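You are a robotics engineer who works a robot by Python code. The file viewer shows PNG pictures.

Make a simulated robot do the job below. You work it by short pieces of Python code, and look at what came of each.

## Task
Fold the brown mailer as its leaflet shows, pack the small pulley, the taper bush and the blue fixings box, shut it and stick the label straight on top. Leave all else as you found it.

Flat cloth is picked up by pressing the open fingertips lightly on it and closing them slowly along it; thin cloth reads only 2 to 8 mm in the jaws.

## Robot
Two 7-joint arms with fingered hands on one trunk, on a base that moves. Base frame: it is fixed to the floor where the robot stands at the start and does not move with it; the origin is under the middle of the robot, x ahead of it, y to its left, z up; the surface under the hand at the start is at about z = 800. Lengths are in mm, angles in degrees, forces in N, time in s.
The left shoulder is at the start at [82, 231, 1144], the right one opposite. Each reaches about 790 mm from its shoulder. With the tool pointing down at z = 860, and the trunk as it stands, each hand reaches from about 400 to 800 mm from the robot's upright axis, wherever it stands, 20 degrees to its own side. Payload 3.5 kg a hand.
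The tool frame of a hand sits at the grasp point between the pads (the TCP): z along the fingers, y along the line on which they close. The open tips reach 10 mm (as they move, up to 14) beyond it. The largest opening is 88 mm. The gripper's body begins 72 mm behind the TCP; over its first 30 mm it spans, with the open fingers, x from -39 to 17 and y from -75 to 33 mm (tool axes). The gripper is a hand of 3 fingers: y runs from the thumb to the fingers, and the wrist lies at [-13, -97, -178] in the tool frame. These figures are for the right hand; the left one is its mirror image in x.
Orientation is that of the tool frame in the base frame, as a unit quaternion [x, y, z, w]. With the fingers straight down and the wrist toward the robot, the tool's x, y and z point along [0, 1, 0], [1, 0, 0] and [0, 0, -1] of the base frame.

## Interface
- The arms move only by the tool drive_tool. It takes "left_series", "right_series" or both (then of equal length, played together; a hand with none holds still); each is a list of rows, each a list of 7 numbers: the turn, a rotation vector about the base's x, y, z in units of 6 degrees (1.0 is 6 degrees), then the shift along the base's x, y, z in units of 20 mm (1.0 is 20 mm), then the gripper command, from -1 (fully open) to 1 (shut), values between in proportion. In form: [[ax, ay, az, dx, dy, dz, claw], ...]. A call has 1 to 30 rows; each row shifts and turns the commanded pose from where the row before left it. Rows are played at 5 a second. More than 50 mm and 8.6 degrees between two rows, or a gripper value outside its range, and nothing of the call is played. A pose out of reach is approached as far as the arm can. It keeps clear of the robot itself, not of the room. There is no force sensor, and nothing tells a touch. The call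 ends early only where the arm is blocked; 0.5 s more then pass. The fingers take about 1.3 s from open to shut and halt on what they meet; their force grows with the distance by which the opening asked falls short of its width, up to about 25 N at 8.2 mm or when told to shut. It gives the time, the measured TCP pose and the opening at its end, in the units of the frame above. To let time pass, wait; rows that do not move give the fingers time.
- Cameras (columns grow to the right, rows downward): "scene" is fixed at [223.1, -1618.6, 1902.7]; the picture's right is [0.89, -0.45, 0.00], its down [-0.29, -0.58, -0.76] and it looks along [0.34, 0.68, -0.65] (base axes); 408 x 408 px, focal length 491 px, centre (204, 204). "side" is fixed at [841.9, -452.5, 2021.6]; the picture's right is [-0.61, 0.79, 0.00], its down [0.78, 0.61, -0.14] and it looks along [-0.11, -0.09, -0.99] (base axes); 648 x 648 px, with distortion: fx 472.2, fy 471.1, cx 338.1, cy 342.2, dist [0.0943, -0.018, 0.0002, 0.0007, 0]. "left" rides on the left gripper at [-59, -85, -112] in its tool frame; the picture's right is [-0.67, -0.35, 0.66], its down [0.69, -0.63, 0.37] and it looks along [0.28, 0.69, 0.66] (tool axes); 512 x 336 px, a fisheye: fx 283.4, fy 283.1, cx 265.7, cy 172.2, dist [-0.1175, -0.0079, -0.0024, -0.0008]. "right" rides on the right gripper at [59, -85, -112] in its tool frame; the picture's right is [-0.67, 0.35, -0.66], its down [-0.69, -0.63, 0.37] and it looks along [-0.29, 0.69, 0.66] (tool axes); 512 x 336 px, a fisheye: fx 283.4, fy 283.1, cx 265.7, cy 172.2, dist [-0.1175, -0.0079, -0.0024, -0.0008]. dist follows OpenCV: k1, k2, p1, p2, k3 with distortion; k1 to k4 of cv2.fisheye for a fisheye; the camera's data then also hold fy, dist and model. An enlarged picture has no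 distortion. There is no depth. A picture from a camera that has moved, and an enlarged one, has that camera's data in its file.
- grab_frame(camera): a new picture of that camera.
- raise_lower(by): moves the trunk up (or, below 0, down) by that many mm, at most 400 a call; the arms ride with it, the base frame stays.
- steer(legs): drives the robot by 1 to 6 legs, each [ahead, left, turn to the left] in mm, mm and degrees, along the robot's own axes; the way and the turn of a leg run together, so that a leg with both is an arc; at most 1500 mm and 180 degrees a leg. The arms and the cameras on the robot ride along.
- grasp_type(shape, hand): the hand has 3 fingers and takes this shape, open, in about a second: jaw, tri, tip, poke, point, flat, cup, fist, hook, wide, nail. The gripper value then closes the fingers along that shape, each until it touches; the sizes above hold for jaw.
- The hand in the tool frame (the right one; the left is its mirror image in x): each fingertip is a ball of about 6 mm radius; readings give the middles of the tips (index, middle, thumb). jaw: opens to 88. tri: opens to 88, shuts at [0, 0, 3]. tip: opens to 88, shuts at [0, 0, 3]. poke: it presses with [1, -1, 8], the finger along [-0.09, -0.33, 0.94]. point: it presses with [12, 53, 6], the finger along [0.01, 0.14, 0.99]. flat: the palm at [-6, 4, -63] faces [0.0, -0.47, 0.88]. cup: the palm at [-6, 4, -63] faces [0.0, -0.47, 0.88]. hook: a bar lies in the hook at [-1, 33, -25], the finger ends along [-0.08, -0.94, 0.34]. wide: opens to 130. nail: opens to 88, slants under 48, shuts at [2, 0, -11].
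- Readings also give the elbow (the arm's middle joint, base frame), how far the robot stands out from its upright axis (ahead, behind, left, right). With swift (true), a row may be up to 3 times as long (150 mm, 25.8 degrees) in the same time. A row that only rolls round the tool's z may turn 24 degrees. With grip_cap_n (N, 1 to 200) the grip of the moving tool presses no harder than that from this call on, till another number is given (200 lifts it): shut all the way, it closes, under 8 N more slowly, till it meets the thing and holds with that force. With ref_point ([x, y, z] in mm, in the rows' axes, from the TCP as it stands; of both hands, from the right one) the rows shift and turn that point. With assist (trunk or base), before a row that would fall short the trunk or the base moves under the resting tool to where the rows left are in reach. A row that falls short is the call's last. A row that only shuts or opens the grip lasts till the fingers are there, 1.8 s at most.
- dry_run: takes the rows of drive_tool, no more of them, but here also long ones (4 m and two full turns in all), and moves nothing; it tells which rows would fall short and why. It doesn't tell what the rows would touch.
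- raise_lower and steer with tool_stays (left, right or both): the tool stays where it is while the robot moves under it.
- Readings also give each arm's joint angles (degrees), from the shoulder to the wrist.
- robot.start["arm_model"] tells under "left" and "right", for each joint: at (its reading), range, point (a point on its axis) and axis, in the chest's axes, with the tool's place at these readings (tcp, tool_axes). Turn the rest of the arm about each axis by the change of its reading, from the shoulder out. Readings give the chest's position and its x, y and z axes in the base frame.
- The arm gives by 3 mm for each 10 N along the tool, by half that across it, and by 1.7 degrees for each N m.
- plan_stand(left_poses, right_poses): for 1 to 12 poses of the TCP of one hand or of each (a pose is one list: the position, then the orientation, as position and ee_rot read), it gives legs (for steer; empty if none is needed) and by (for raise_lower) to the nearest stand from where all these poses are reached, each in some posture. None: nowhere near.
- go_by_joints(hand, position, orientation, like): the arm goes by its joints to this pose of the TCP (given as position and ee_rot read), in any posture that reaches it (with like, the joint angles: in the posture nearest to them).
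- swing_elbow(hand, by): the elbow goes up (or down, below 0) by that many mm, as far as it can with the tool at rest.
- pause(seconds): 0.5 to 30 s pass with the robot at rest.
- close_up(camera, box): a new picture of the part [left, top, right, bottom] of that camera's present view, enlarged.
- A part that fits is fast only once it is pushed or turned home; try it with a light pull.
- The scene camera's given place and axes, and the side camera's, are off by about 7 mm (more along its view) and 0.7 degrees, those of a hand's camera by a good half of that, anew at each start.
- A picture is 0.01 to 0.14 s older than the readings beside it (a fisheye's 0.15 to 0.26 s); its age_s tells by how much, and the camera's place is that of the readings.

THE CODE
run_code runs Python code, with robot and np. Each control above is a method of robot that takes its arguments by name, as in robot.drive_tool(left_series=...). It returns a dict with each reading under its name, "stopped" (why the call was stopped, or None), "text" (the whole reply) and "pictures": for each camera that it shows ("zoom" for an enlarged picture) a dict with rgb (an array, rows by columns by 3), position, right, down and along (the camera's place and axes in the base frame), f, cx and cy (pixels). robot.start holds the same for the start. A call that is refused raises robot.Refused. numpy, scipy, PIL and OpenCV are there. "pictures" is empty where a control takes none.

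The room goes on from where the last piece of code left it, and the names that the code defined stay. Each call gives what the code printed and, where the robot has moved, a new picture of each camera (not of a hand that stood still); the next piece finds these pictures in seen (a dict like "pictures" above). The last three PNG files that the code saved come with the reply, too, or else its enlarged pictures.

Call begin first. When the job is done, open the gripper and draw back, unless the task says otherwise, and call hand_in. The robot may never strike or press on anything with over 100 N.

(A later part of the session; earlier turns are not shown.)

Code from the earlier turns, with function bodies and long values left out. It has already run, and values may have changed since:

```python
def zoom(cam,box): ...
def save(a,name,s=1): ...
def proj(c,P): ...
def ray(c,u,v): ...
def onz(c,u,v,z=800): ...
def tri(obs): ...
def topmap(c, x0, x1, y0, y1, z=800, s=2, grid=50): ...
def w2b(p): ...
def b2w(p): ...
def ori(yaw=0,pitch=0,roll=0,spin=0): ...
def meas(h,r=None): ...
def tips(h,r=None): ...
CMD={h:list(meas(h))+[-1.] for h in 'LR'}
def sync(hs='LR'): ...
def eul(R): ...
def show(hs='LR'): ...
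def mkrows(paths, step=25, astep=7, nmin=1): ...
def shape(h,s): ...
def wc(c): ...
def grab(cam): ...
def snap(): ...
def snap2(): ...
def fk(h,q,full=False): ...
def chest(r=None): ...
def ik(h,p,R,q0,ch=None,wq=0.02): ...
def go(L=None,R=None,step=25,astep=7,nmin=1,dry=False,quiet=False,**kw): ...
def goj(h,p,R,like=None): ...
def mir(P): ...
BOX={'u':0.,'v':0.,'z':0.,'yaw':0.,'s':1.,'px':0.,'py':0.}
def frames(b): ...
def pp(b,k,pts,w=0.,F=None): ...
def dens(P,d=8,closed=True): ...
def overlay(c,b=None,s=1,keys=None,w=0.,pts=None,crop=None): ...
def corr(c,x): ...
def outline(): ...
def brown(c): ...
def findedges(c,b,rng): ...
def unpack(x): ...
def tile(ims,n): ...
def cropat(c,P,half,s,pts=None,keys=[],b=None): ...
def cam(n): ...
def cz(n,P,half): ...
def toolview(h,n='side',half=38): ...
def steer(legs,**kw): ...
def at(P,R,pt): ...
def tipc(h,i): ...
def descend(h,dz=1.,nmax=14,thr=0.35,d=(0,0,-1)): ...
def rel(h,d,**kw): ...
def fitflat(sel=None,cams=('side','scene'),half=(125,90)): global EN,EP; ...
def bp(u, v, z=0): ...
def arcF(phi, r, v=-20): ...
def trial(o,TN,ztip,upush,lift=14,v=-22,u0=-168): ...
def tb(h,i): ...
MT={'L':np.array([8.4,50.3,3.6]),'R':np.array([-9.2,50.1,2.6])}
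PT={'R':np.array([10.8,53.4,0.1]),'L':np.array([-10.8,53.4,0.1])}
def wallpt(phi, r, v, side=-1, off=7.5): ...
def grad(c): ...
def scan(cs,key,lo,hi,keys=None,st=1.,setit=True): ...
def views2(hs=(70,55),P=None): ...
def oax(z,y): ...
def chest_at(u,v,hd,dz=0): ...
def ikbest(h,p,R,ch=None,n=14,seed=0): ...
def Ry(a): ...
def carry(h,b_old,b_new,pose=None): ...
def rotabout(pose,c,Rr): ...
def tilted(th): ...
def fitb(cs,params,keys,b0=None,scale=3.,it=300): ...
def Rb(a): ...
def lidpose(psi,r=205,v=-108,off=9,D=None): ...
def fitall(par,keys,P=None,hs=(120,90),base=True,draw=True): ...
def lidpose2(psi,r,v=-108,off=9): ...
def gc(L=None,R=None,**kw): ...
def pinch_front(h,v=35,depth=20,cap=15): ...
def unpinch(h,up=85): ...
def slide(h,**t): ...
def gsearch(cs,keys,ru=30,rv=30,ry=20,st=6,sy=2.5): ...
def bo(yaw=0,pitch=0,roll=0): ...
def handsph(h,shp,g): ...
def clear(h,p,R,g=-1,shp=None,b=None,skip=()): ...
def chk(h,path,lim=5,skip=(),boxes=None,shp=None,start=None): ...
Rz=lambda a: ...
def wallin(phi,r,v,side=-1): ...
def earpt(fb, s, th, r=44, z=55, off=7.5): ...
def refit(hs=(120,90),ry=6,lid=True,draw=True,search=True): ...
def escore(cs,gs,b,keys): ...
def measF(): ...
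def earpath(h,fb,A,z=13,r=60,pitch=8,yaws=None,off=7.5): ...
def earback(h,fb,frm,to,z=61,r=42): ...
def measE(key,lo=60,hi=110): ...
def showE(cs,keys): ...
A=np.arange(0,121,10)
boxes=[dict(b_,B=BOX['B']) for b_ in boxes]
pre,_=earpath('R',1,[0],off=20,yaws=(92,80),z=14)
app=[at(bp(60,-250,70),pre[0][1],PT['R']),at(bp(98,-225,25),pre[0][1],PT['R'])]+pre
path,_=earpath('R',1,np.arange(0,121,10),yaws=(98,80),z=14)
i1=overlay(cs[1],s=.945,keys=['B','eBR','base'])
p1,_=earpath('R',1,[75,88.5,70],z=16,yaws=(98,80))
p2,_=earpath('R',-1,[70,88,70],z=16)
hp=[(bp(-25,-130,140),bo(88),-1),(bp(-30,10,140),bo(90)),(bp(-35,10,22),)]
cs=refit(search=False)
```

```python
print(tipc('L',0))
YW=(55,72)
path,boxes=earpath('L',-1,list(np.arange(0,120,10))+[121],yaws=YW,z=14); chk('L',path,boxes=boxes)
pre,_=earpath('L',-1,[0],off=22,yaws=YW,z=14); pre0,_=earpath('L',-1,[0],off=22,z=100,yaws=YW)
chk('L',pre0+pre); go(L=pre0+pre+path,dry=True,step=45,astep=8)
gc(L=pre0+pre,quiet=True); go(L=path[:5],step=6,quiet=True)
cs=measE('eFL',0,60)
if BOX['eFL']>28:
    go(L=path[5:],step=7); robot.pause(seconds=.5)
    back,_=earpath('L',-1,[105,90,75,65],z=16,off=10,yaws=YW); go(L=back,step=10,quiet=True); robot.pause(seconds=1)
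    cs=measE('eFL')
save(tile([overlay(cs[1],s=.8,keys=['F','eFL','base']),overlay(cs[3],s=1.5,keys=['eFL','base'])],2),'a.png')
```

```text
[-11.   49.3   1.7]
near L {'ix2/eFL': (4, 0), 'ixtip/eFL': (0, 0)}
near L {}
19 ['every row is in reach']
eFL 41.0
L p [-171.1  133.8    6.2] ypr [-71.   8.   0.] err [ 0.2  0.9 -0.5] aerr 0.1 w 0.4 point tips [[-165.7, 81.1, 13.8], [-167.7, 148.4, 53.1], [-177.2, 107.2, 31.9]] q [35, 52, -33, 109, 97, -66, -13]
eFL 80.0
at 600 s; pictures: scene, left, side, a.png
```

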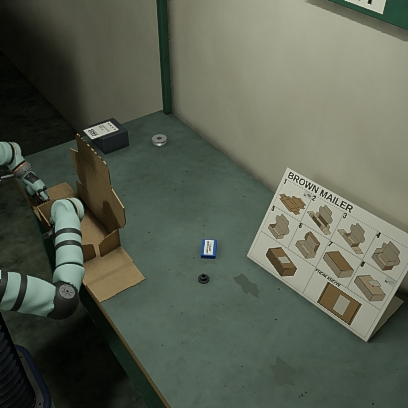

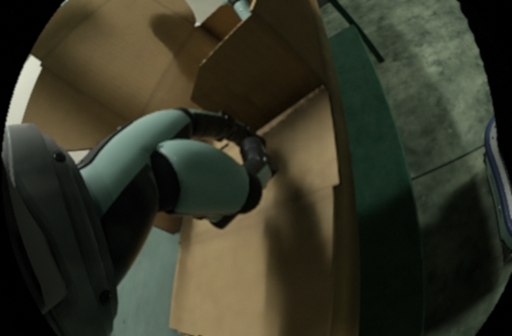

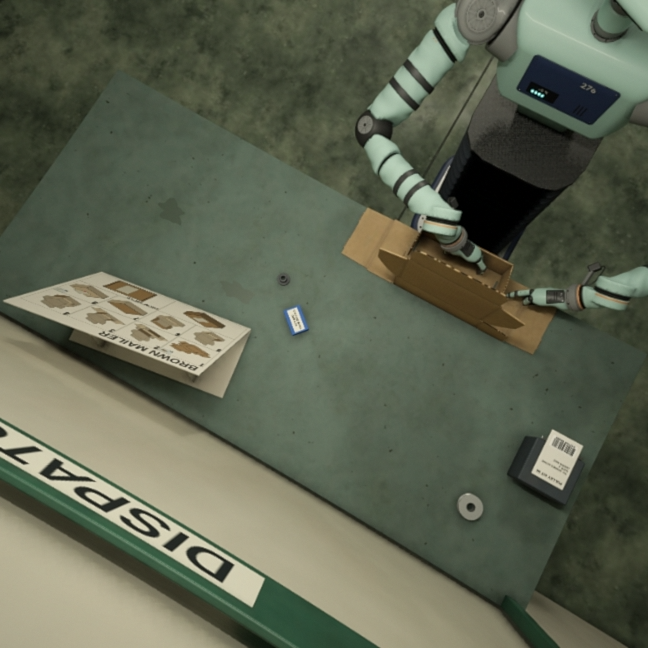

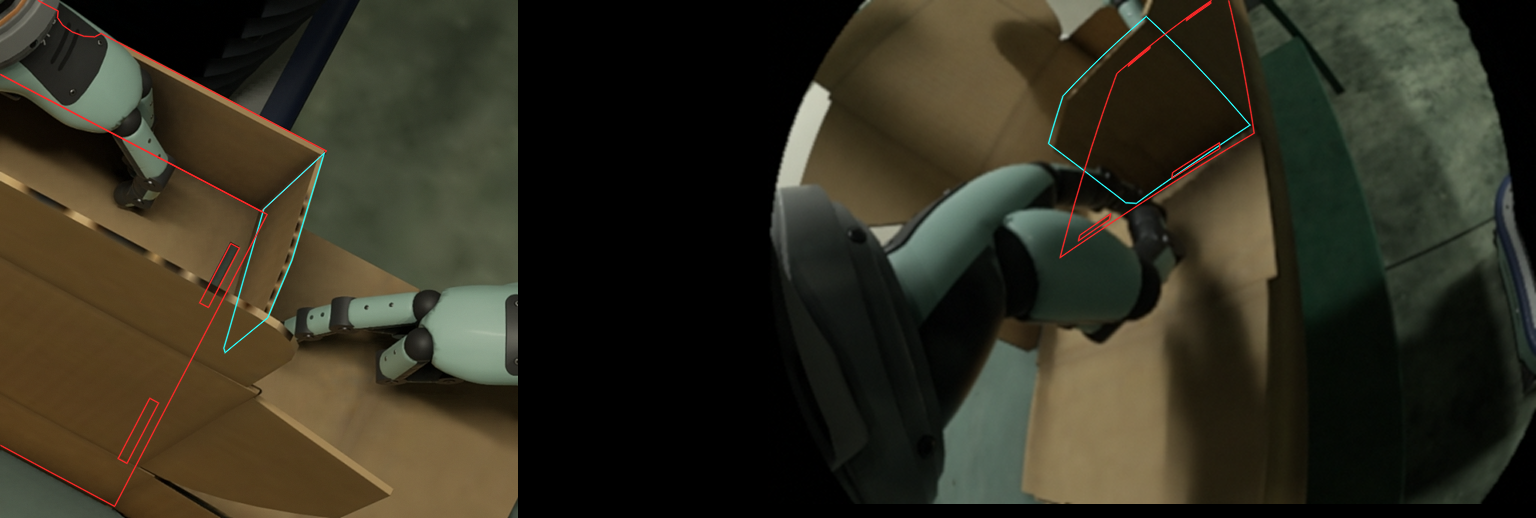

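```python
p_,_=earpath('L',-1,[80,95,110,125,110,90,65],z=16,yaws=YW); go(L=p_,step=8,quiet=True); measE('eFL')
gc(L=[at(bp(0,220,70),bo(-85,8),PT['L'])],quiet=True)
rel('R',[8,0,0],quiet=True,step=4); rel('R',[0,0,20],quiet=True)
gc(R=[(bp(5,0,25),bo(90)),(bp(5,0,8),)],step=8,quiet=True); gc(R=[(bp(24,0,8),)],step=5,quiet=True); go(R=[(bp(24,0,6),)],step=5,quiet=True)
cs=refit(search=False,draw=False)
YB=(98,80)
path,_=earpath('L',1,list(np.arange(0,120,10))+[124],yaws=YB,z=14)
pre,_=earpath('L',1,[0],off=20,yaws=YB,z=14)
app=[at(bp(60,250,70),pre[0][1],PT['L']),at(bp(98,225,25),pre[0][1],PT['L'])]+pre
chk('L',app); go(L=app+path,dry=True,step=45,astep=8)
gc(L=app,quiet=True); go(L=path[:5],step=6,quiet=True)
cs=measE('eBL',0,60)
if BOX['eBL']>28:
    go(L=path[5:],step=7); robot.pause(seconds=.5)
    back,_=earpath('L',1,[105,90,75,65],z=16,off=10,yaws=YB); go(L=back,step=10,quiet=True); robot.pause(seconds=1)
    gc(L=[at(bp(-10,210,70),bo(-75,0),PT['L'])],quiet=True)
    cs=measE('eBL')
save(tile([overlay(cs[1],s=.8,keys=['F','eFL','eBL','base']),overlay(cs[3],s=1.5,keys=['eFL','eBL','base'])],2),'a.png')
```

```text
eFL 82.0
fit {'u': -140.0, 'v': -16.4, 'yaw': -0.2} 0.541
fit {'B': 87.1, 'lid': 2.2} 0.541
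F 86.0
near L {}
19 ['left hand would fall short: row 4 (row 4: the arm is stretched; short by 9.0 mm and 0.0 degrees; another posture of the arm reaches the last pose; with assist the robot looks for a place from which the rows are in reach)']
['left hand would fall short: row 4 (row 4: the arm is stretched; short by 9.0 mm and 0.0 degrees; another posture of the arm reaches the last pose; with assist the robot looks for a place from which the rows are in reach)']
Traceback (most recent call last):
  File "code75", line 12, in <module>
    gc(L=app,quiet=True); go(L=path[:5],step=6,quiet=True)
    ~~^^^^^^^^^^^^^^^^^^
  File "code56", line 7, in gc
    print([l for l in r['text'].split('\n') if 'fingertips' not in l]); raise RuntimeError('dry run short')
                                                                        ^^^^^^^^^^^^^^^^^^^^^^^^^^^^^^^^^^^
RuntimeError: dry run short
at 613 s; pictures: scene, right, left, side, 805_zoom.png, 807_zoom.png, 809_zoom.png
```

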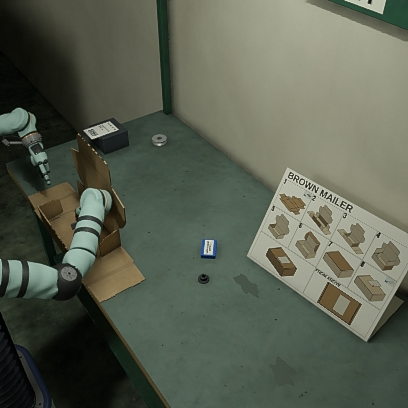

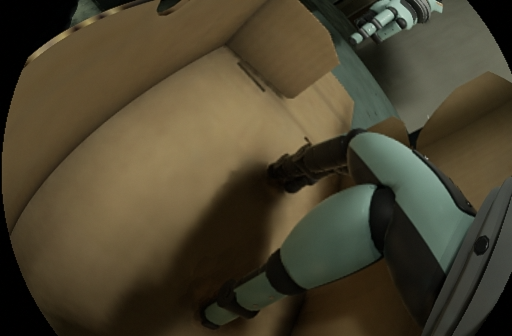

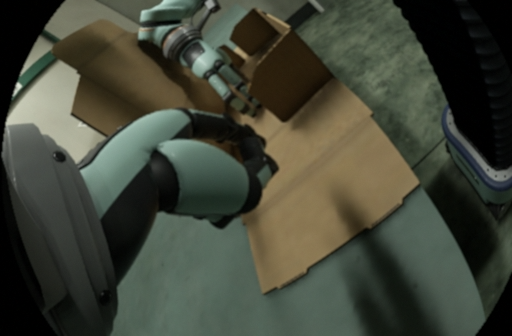

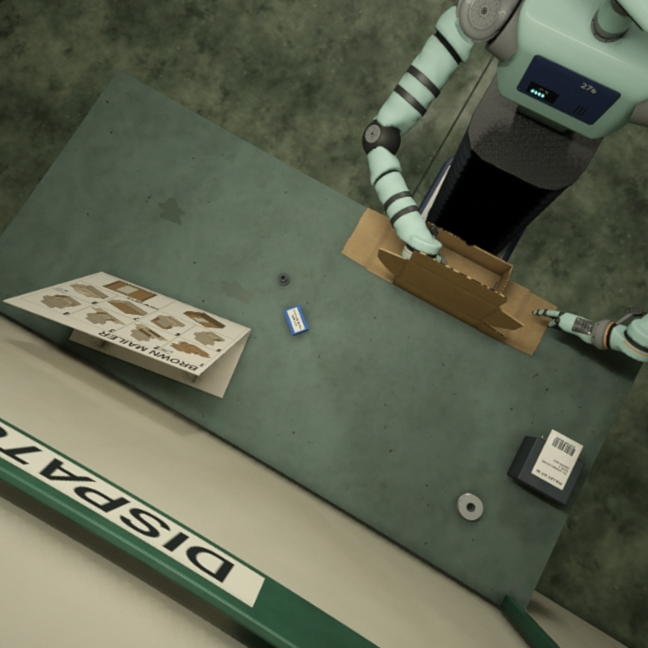

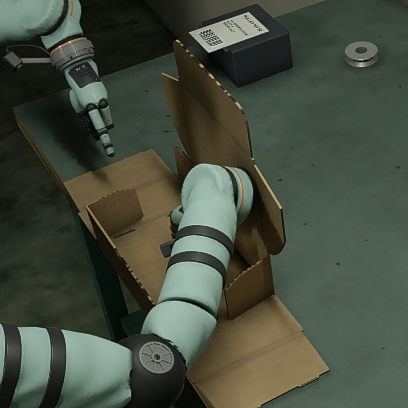

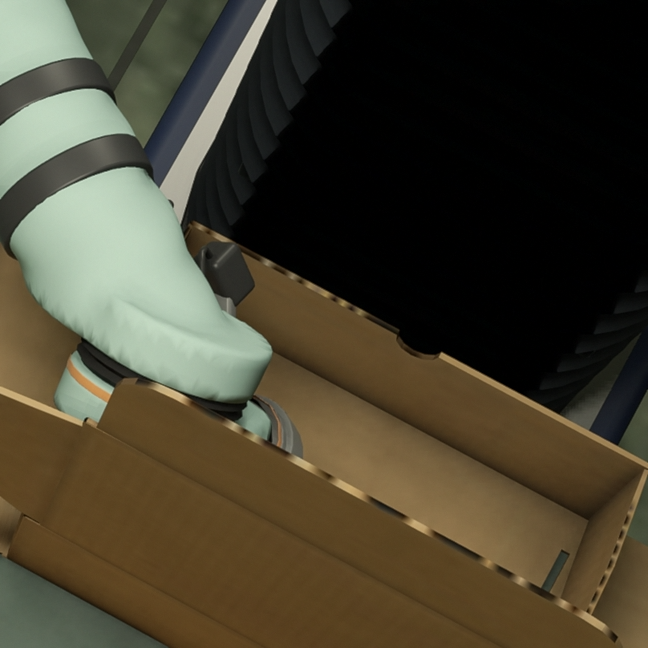

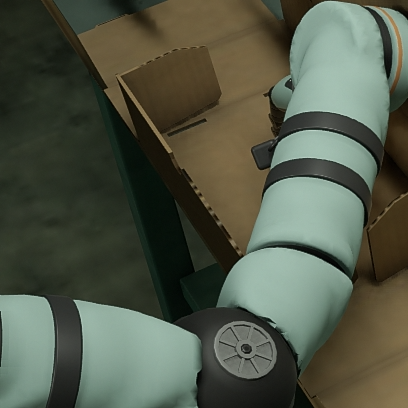

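```python
save(np.zeros((8,8,3),np.uint8),'a.png')
YB=(90,80)
path,_=earpath('L',1,list(np.arange(0,120,10))+[126],yaws=YB,z=15)
pre,_=earpath('L',1,[0],off=15,yaws=YB,z=15)
app=[at(bp(60,235,70),pre[0][1],PT['L']),at(bp(93,212,28),pre[0][1],PT['L'])]+pre
chk('L',app)
gc(L=app,quiet=True); gc(L=path[:5],step=6,quiet=True)
cs=measE('eBL',0,60)
if BOX['eBL']>28:
    go(L=path[5:],step=7); robot.pause(seconds=.5)
    back,_=earpath('L',1,[105,90,75,65],z=16,off=10,yaws=YB); go(L=back,step=10,quiet=True); robot.pause(seconds=1)
    gc(L=[at(bp(-10,210,70),bo(-75,0),PT['L'])],quiet=True)
    cs=measE('eBL')
save(tile([overlay(cs[1],s=.8,keys=['F','eFL','eBL','base']),overlay(cs[3],s=1.5,keys=['eFL','eBL','base'])],2),'a.png')
```

```text
near L {}
eBL 44.0
L p [-113.2  127.5    6.5] ypr [-80.3   8.2  -0.1] err [-0.3 -0.3 -1.2] aerr 0.2 w 80.5 point tips [[-114.7, 74.3, 15.2], [-107.5, 141.5, 53.3], [-123.5, 102.3, 32.3]] q [46, 45, -34, 89, 111, -75, -29]
eBL 84.0
at 627 s; pictures: scene, left, side, a.png
```

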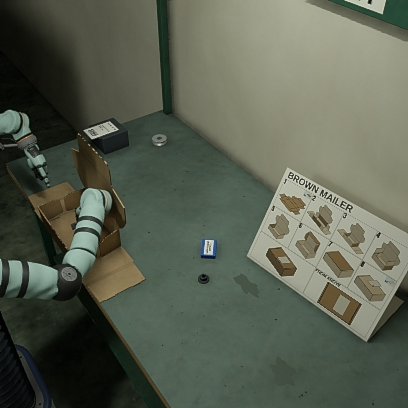

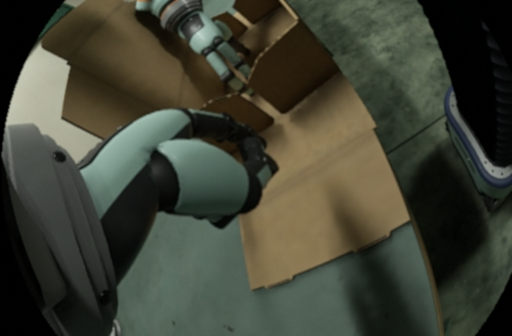

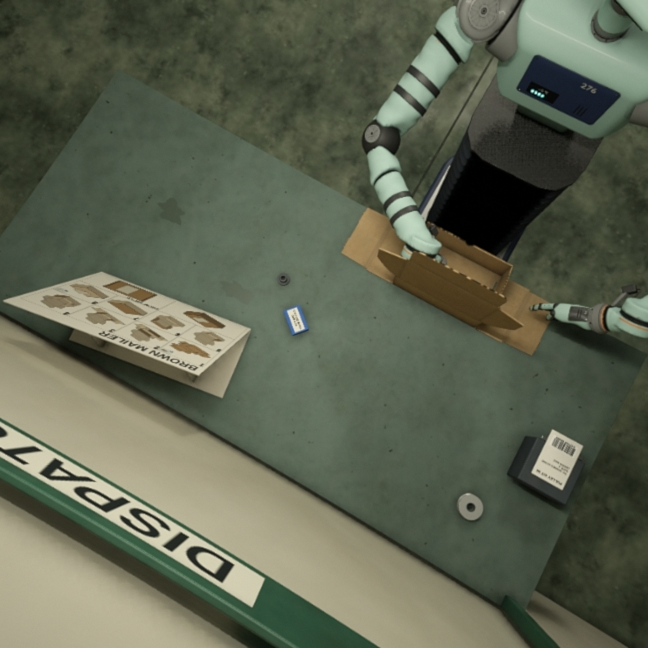

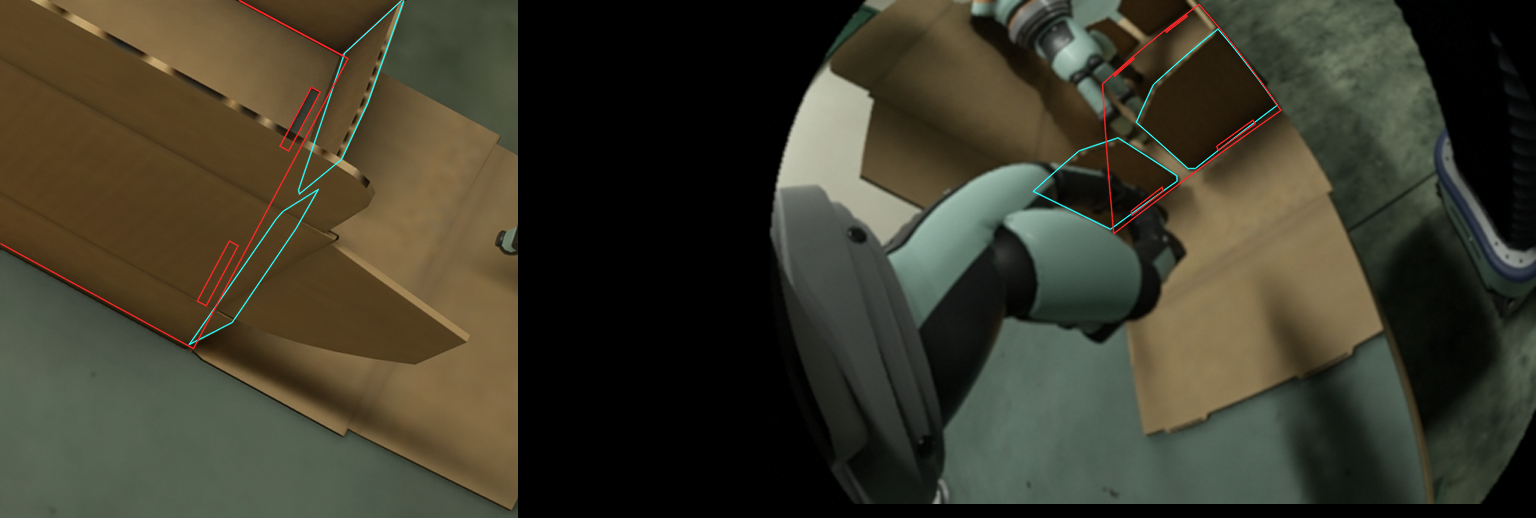

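```python
gc(R=[(bp(8,0,10),),(bp(0,-10,125),),(bp(-10,-240,135),bo(70))],step=15,quiet=True)
shape('L','jaw')
def hookpull(u_to,yaw_to=0):
    o=ori(0,-10); pl=bp(92,250,0); pr=bp(92,-250,0)
    PL=[at(pl+[-40,0,90],o,MT['L']),at(pl+[0,0,30],o,MT['L']),at(pl+[0,0,5.3],o,MT['L'])]
    PR=[at(pr+[-40,0,90],o,MT['R']),at(pr+[0,0,30],o,MT['R']),at(pr+[0,0,6.0],o,MT['R'])]
    chk('L',PL,lim=8); chk('R',PR,lim=8)
    gc(L=PL[:2],R=PR[:2],quiet=True); go(L=PL[2:],R=PR[2:],step=6,quiet=True)
    go(L=at([u_to+80,pl[1],5.3],o,MT['L']),R=at([u_to+80,pr[1],6.0],o,MT['R']),step=5)
    BOX.update(u=u_to,yaw=yaw_to)
    go(L=(CMD['L'][0]+[8,0,20],),R=(CMD['R'][0]+[8,0,20],),quiet=True)
    go(L=(CMD['L'][0]+[-30,10,80],),R=(CMD['R'][0]+[-30,-10,80],),quiet=True)
hookpull(-172)
cs=refit()
```

```text
near L {'ixtip/table': (1, 2), 'mdtip/table': (0, 2)}
near R {'mdtip/table': (0, 2), 'ixtip/table': (1, 2)}
L p [-139.9  224.    17.5] ypr [ 0.2 -9.5  0.5] err [ 1.  -0.8 -0.1] aerr 0.7 w 84.7 jaw tips [[-90.3, 218.8, 6.9], [-92.8, 233.2, 6.8], [-189.4, 224.1, 25.1]] q [49, 64, -49, 115, 72, -89, 86]
R p [-140.1 -256.3   17.9] ypr [ -0.1 -10.   -0.3] err [0.8 1.2 0.6] aerr 0.3 w 85.3 jaw tips [[-90.8, -251.3, 6.6], [-93.3, -265.6, 6.1], [-189.6, -256.3, 26.1]] q [50, 65, -50, 114, 73, -87, 84]
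gs 1.27 -172.0 -16.371877404855212 0.0
fit {'u': -171.9, 'v': -16.5, 'yaw': -0.0} 0.55
fit {'B': 87.7, 'lid': 1.5} 0.536
F 85.5
at 644 s; pictures: scene, right, left, side, a.png
```

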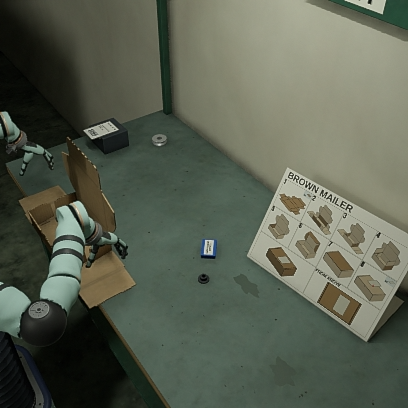

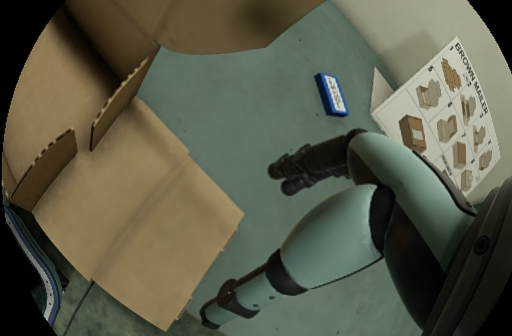

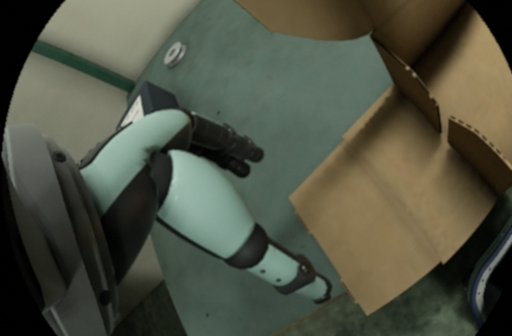

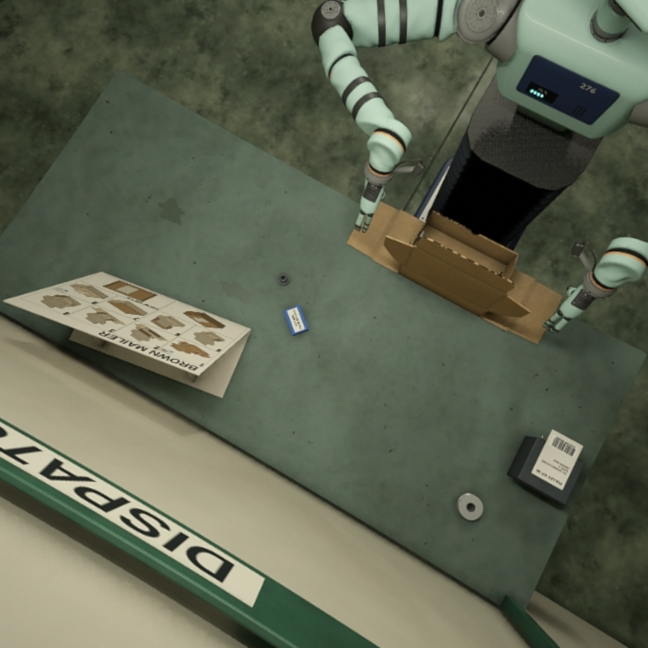

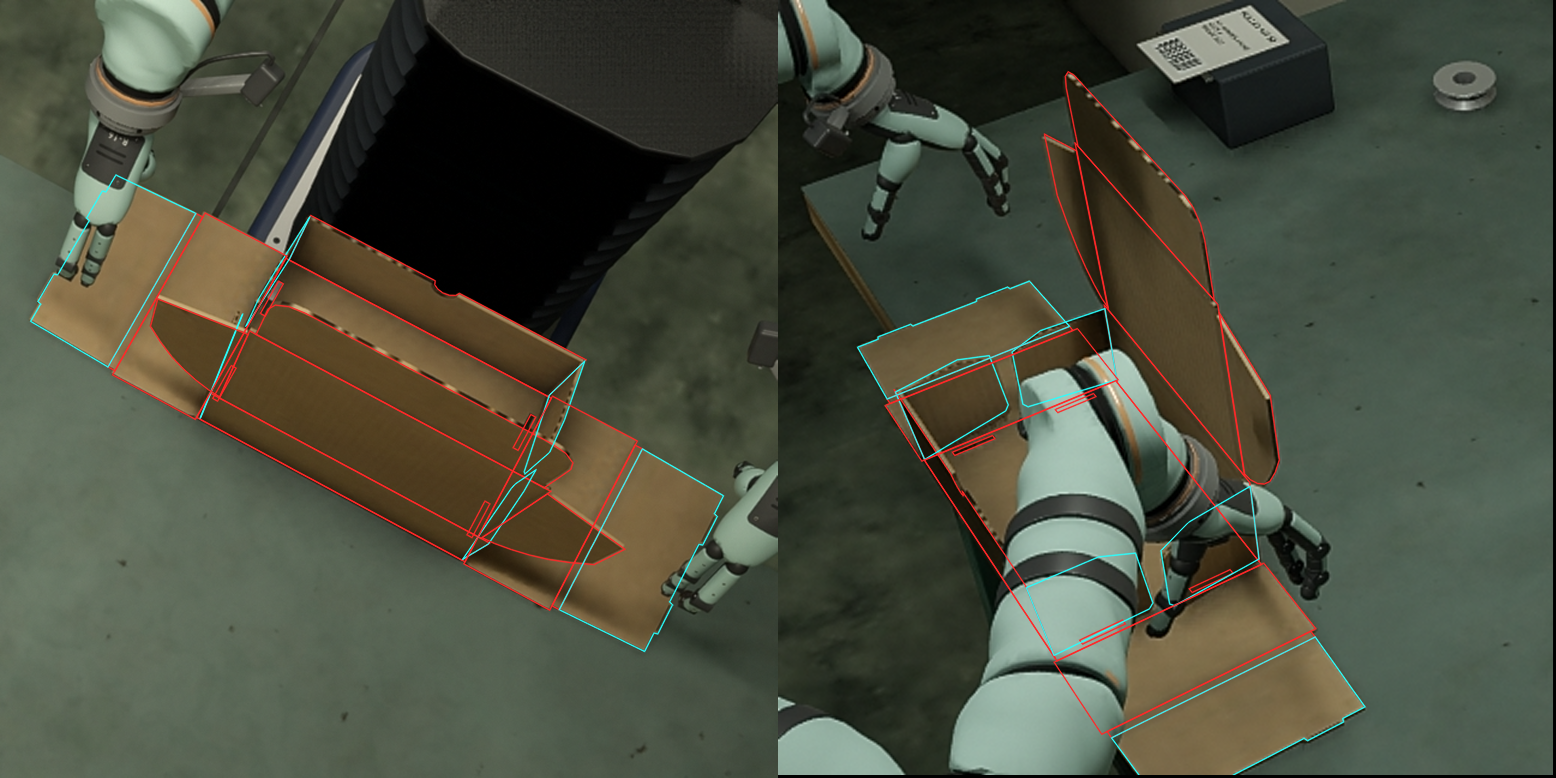

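```python
steer([[-40,0,0]])
def hold(h,u=20,v=30,press=6):
    s=1 if h=='L' else -1
    hp=[(bp(-25,s*150,140),bo(-s*80),-1),(bp(-20,s*v,140),bo(-s*90)),(bp(0,s*v,60),),(bp(min(u,5),s*v,20),)]
    chk(h,hp,lim=3); gc(**{h:hp},step=20,quiet=True); go(**{h:[(bp(min(u,5),s*v,8.5),)]},step=5,quiet=True)
    if u>5: gc(**{h:[(bp(u,s*v,8.5),)]},step=5,quiet=True)
    go(**{h:[(bp(u,s*v,press),)]},step=5)
hold('L')
shape('R','point')
def sidept(s,phi,r,u,off=7.5):
    a=np.radians(phi); return bp(u,s*(122.5+r*np.cos(a)+off*np.sin(a)),1.5+r*np.sin(a)-off*np.cos(a))
def liftpaths(h):
    s=1 if h=='L' else -1; o=lambda p: bo(-s*12,p)
    app=[at(bp(-70,s*240,110),bo(-s*25,30),PT[h]),at(bp(-110,s*200,50),bo(-s*20,62),PT[h]),at(bp(-105,s*182,-16),o(75),PT[h]),at(bp(-58,s*182,-14),o(75),PT[h])]
    A=np.arange(0,91,10); arc=[at(sidept(s,a,59,-58+min(a,50)*0.4),o(75-a*0.1),PT[h]) for a in A]
    return app,arc,[dict(BOX,**{'S'+h:a}) for a in A]
app,arc,boxes=liftpaths('R'); chk('R',app); chk('R',arc,boxes=boxes); go(R=app+arc,dry=True,step=45,astep=8)
save(np.zeros((8,8,3),np.uint8),'a.png')
```

```text
robot at [-674.1  -11.4] 0.0 None []
near L {}
L p [-153.5   11.9   11.1] ypr [-90.5   1.2   0. ] err [-1.7 -1.5  5.1] aerr 1.2 w 85.9 jaw tips [[-158.2, -37.0, 10.7], [-144.9, -40.4, 9.1], [-153.0, 62.0, 9.4]] q [60, 31, -44, 81, 105, -82, -22]
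near R {}
near R {'ix2/SR': (2, 0), 'ixtip/SR': (0, 9), 'thtip/eFR': (5, 9), 'ixtip/eFR': (0, 9), 'thtip/SR': (2, 9)}
25 ['every row is in reach']
at 658 s; pictures: scene, right, left, side, a.png
```

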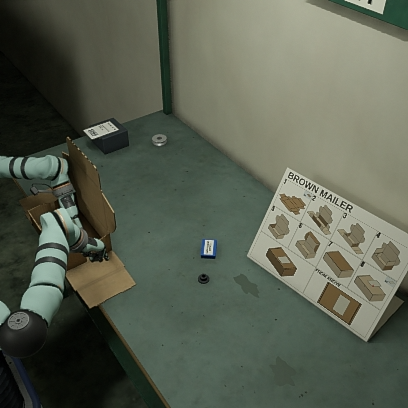

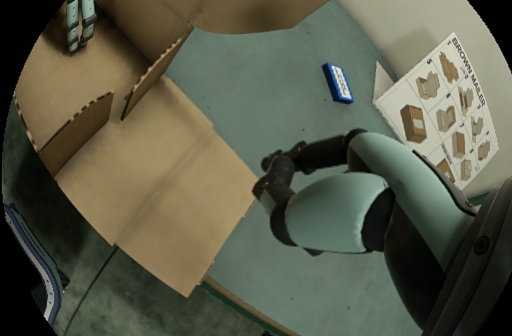

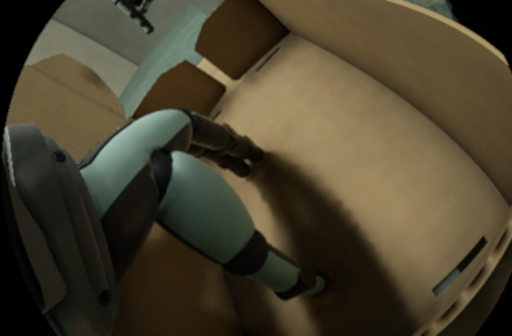

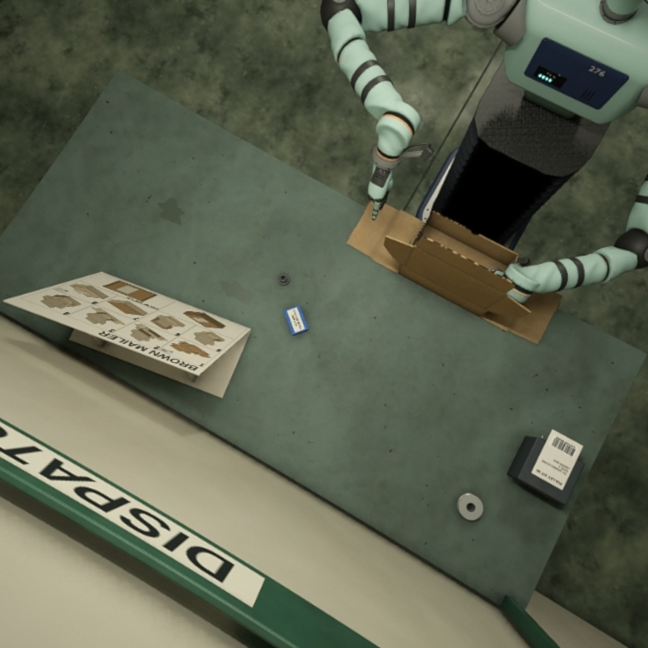

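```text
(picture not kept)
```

```python
go(R=app,quiet=True); go(R=arc[:6],step=8)
def measS(h,lo,hi,keys=None):
    s=1 if h=='L' else -1; P=bp(0,s*140,70)
    cs=[cz('scene',P,48),cz('side',P,60),cam('right'),cam('left')]; a=scan(cs,'S'+h,lo,hi,keys or ['S'+h,'i'+h]); print('S',a); return cs
cs=measS('R',20,70); i1=overlay(cs[0],s=1.5,keys=['SR','iR','F','eFR','eBR','B'])
if BOX['SR']>38:
    go(R=arc[6:],step=7); cs=measS('R',50,100)
print(measF()[0])
save(tile([i1,overlay(cs[0],s=1.5,keys=['SR','iR','F','eFR','eBR','B']),overlay(cs[1],s=.945,keys=['SR','iR','F','B','wR'])],3),'a.png')
```

```text
R p [-226.  -197.4   -8.7] ypr [12.  70.4 -0. ] err [-0.3 -0.4 -0.4] aerr 0.4 w 0.0 point tips [[-210.4, -183.1, 41.0], [-270.9, -215.7, 1.2], [-241.6, -185.1, 23.8]] q [-11, 5, -8, 104, -19, 30, 7]
S 52.0
R p [-229.1 -161.7   11.8] ypr [10.8 66.2  1.1] err [ 0.  -0.1  0. ] aerr 0.5 w 0.0 point tips [[-209.2, -147.1, 61.6], [-273.2, -179.7, 25.1], [-242.2, -149.0, 45.2]] q [-13, 2, -13, 112, -18, 16, 9]
S 91.0
86.0
at 677 s; pictures: scene, right, left, side, a.png
```

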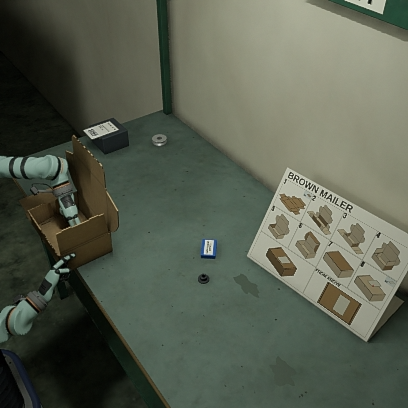

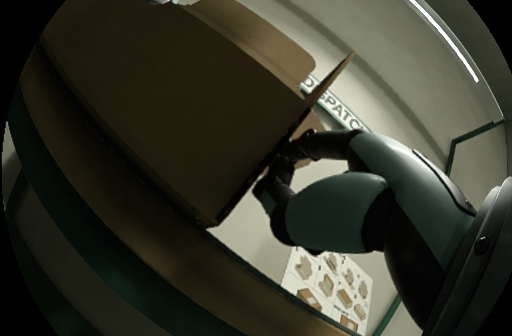

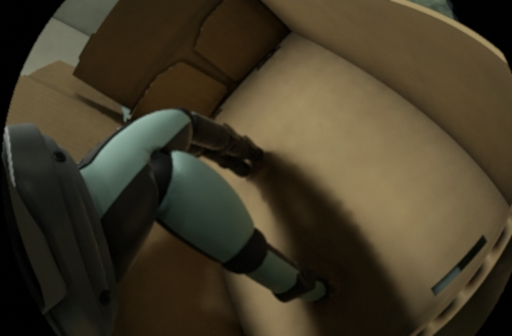

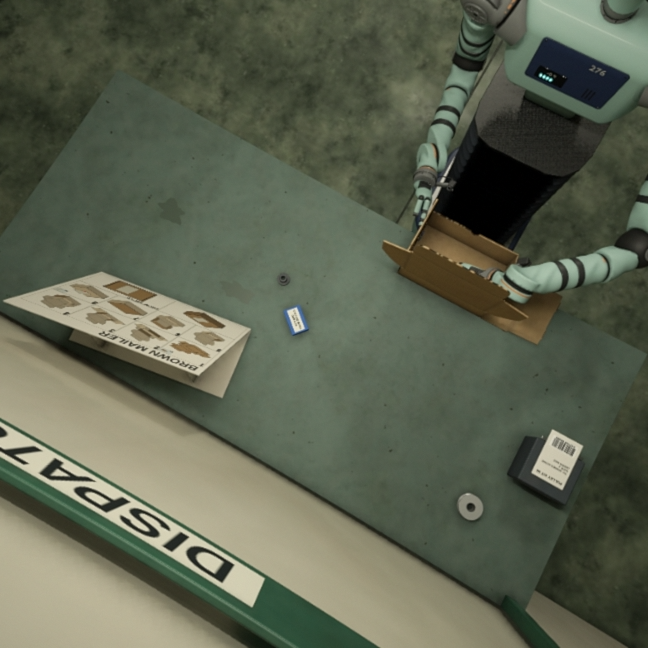

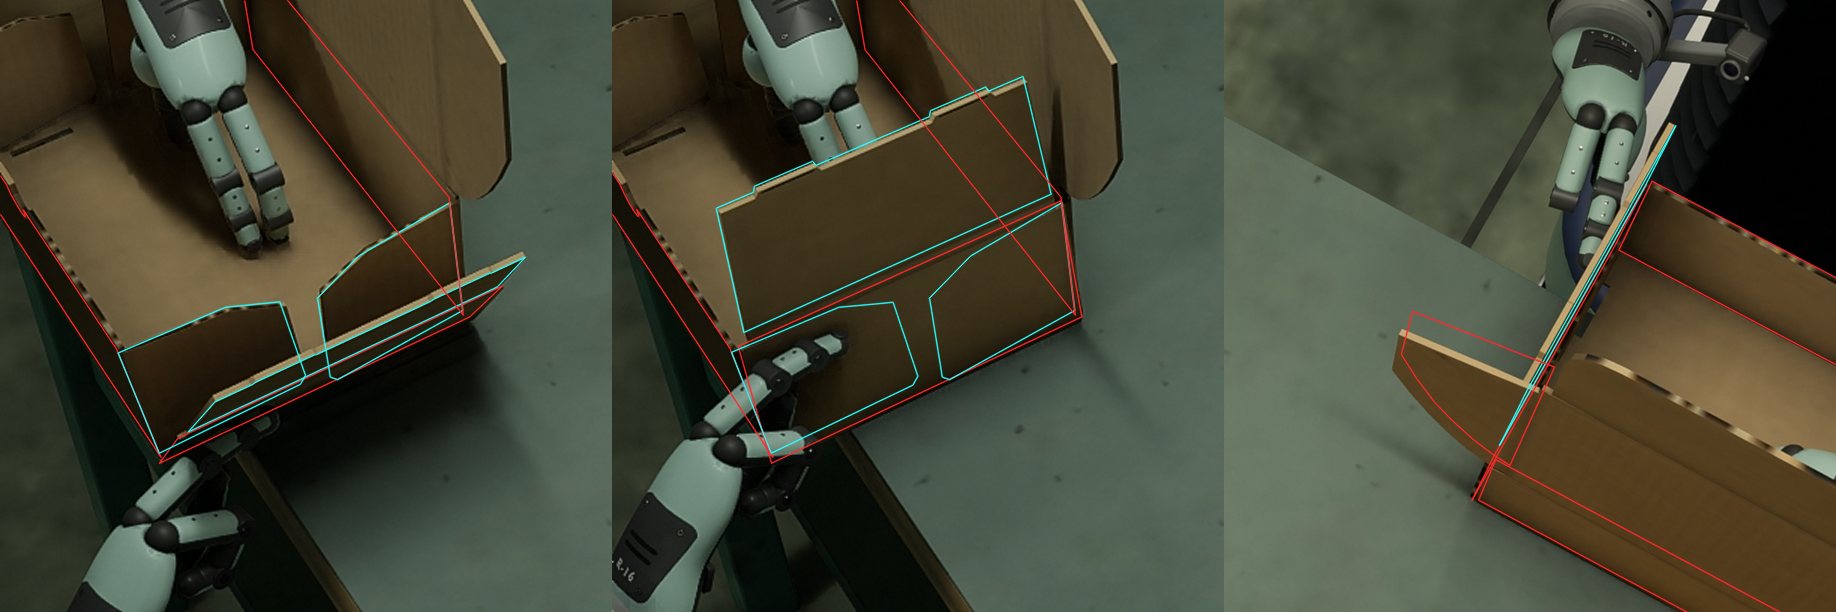

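```python
go(R=[arc[7],arc[5],arc[3]],step=10,quiet=True)
gc(R=[at(bp(-90,-230,20),bo(20,62),PT['R']),at(bp(-120,-310,70),bo(40,50),PT['R'])],quiet=True)
shape('R','jaw')
BK=['base','SL','iL']
cs=measS('R',40,80); cs=refit(search=False,draw=False)
FPS={'R':np.array([-2,49.7,2.6]),'L':np.array([2,49.7,2.6])}
def flapbox(h,S,al): return dict(BOX,**{'S'+h:S,'r'+h:al/2,'i'+h:al/2})
def rollA(h,S,al,pitch,r=48,u=0,off=7.5):
    s=1 if h=='L' else -1
    return at(pp(flapbox(h,S,al),'i'+h,[(u,s*(206+r))],-off)[0],bo(-s*90,pitch),FPS[h])
def rollB(h,al,zt,r=48,u=0,gap=0.):
    s=1 if h=='L' else -1; b=flapbox(h,90,al)
    Pf=pp(b,'i'+h,[(u,s*(206+r))],-7.5)[0]; Pt=pp(b,'S'+h,[(u,s*(121+zt))],-7.5-gap)[0]
    d=np.linalg.norm(Pf-Pt); y=(Pf-Pt)/d; R=oax(np.array([0,0,-1.])+y*y[2],y)
    return ((Pf+Pt)/2-R.apply([0,0,2.3]),R,float(np.clip((44-(d-12))/43.5,-1,1)))
def rollplan(h):
    S0=BOX['S'+h]
    seq=[(S0,0,45),((S0+90)/2,0,38),(90,0,30),(90,15,28),(90,30,26),(90,45,25),(90,60,25),(90,75,25),(90,88,25)]
    A=[rollA(h,*q)+(-1,) for q in seq]; bA=[flapbox(h,q[0],q[1]) for q in seq]
    seqB=[(90,62),(100,59),(110,55),(120,51),(130,47),(140,42),(150,37),(160,33),(170,30),(180,28)]
    B=[rollB(h,*q) for q in seqB]; bB=[flapbox(h,90,q[0]) for q in seqB]
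    return A,bA,B,bB
A,bA,B,bB=rollplan('R')
pre=[rollA('R',BOX['SR'],0,45,off=45)+(-1,)]
chk('R',pre); chk('R',A,boxes=bA); chk('R',B,boxes=bB); print([(eul(q[1])[1].round(),round(q[2],2)) for q in B])
go(R=pre+A+B,dry=True,step=50,astep=8.5)
```

```text
S 61.0
fit {'u': -171.8, 'v': -16.7, 'yaw': -0.3} 0.582
fit {'B': 88.5, 'lid': 4.7} 0.282
F 86.0
near R {}
near R {'ixtip/iR': (0, 7), 'md2/iR': (-1, 0), 'mdtip/iR': (0, 8)}
near R {'thtip/eFR': (1, 8), 'thtip/eBR': (-1, 5), 'thtip/SR': (-1, 9), 'ixtip/iR': (-6, 9), 'mdtip/iR': (-1, 0), 'th2/eBR': (2, 7), 'ix2/iR': (-6, 9), 'ix1/iR': (-5, 9), 'ix1/rR': (-2, 9), 'ix1/eFR': (2, 9), 'ix2/eFR': (0, 9), 'ixtip/eFR': (0, 9), 'ix1/SR': (1, 9), 'ix2/SR': (-1, 9), 'ixtip/SR': (-1, 9), 'ix2/rR': (3, 9), 'md2/iR': (4, 9)}
[(np.float64(25.0), -0.24), (np.float64(20.0), -0.21), (np.float64(16.0), -0.16), (np.float64(13.0), -0.09), (np.float64(9.0), 0.0), (np.float64(8.0), 0.12), (np.float64(7.0), 0.26), (np.float64(6.0), 0.42), (np.float64(6.0), 0.6), (np.float64(7.0), 0.79)]
25 ['every row is in reach']
at 684 s; pictures: scene, right, side, 903_zoom.png, 905_zoom.png, 907_zoom.png
```

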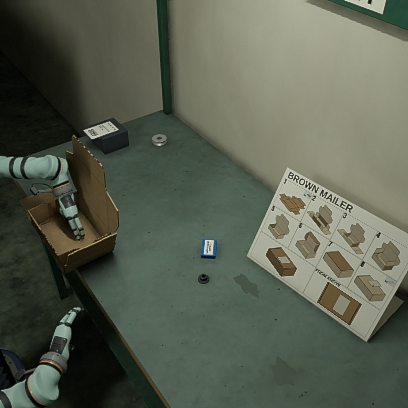

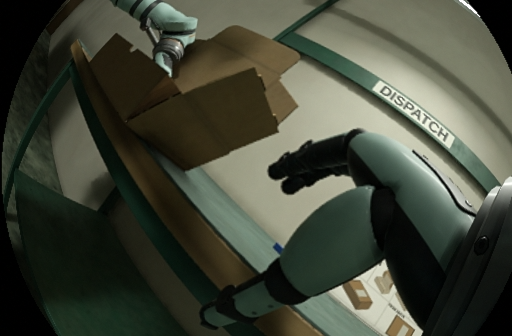

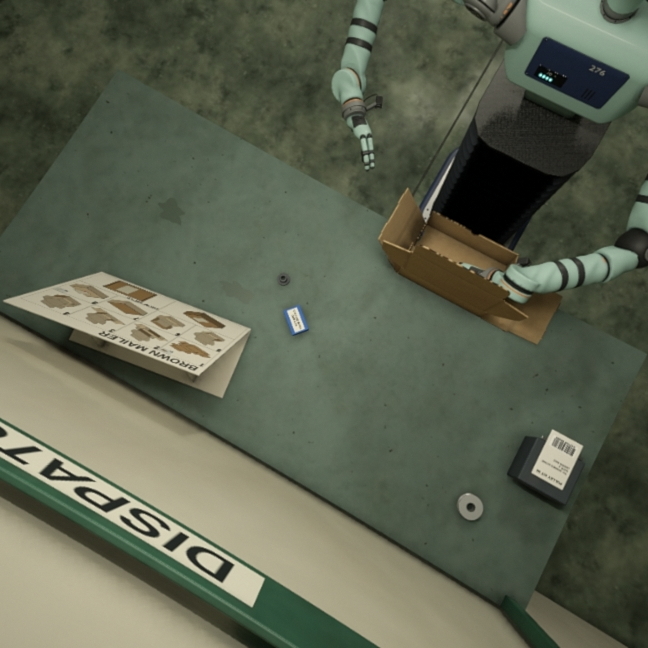

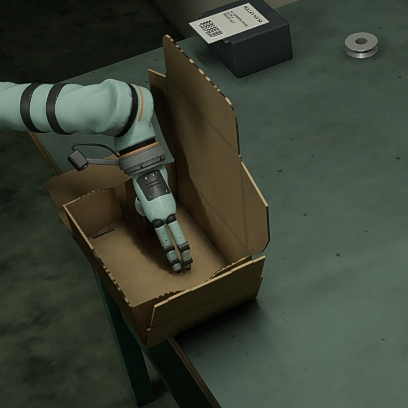

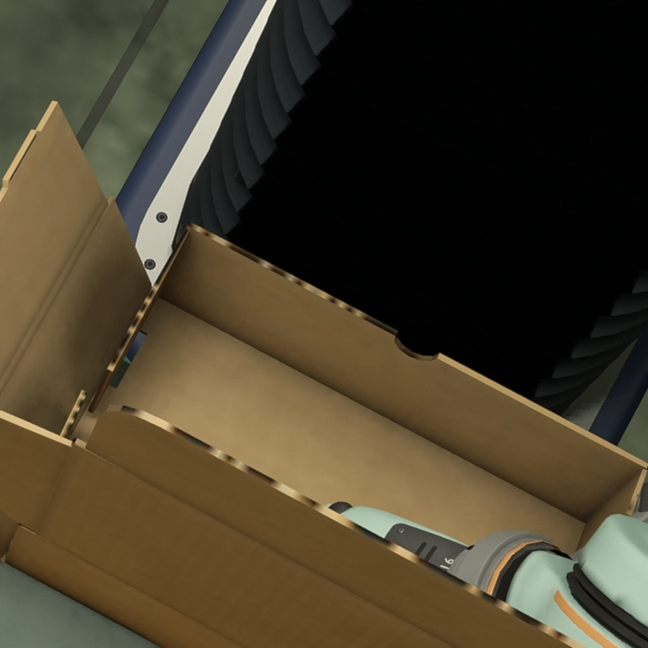

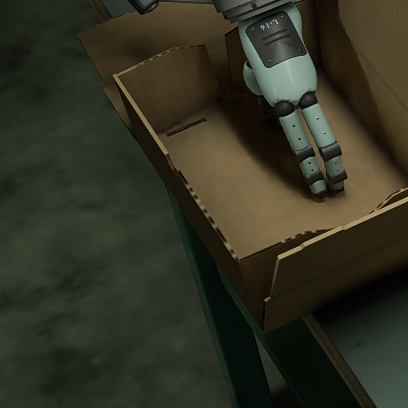

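```python
def fitlid(cs,Bs=np.arange(78,93,1.5),Ls=np.arange(-9,8,1.5),keys=('B','lid','wL','wR','T')):
    gs=[grad(c) for c in cs]; s,B_,l_=max((escore(cs,gs,dict(BOX,B=a,lid=l),keys),a,l) for a in Bs for l in Ls)
    BOX.update(B=B_,lid=l_); BOX.update(fitb(cs,['B','lid'],list(keys),scale=1))
fitlid(cs)
def rollplan(h):
    S0=BOX['S'+h]
    seq=[(S0,0,45),((S0+90)/2,0,38),(90,0,30),(90,15,28),(90,30,26),(90,45,25),(90,60,25),(90,75,25),(90,88,25)]
    A=[rollA(h,*q)+(-1,) for q in seq]; bA=[flapbox(h,q[0],q[1]) for q in seq]
    seqB=[(90,62),(100,59),(110,55),(120,50),(130,45),(140,39),(150,33),(160,28),(170,25),(180,25)]
    B=[rollB(h,*q) for q in seqB]; bB=[flapbox(h,90,q[0]) for q in seqB]
    return A,bA,B,bB
A,bA,B,bB=rollplan('R')
gc(R=pre,quiet=True); go(R=A[:6],step=8,quiet=True)
def look(h,tag=''):
    s=1 if h=='L' else -1; P=bp(0,s*100,60); o='left' if h=='R' else 'right'
    cs=[cz('scene',P,45),cz('side',P,55),cz(o,P,110)]
    ks=['S'+h,'i'+h]
    return tile([overlay(cs[0],s=1.25,keys=ks),overlay(cs[1],s=.79,keys=ks),overlay(cs[2],s=1,keys=ks)],3)
BOX.update(bA[5]); i1=look('R')
go(R=A[6:],step=7); BOX.update(bA[-1]); save(tile([i1,look('R')],1),'a.png')
```

```text
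fit {'B': 83.8, 'lid': 2.2} 0.54
R p [-175.4 -133.1   73.9] ypr [89.5 25.3  0.1] err [-1.   0.2  0.1] aerr 0.3 w 85.4 jaw tips [[-180.1, -88.1, 93.3], [-165.8, -84.8, 93.4], [-175.5, -178.4, 51.2]] q [59, 60, -55, 91, -63, 59, 89]
at 699 s; pictures: scene, right, left, side, a.png
```

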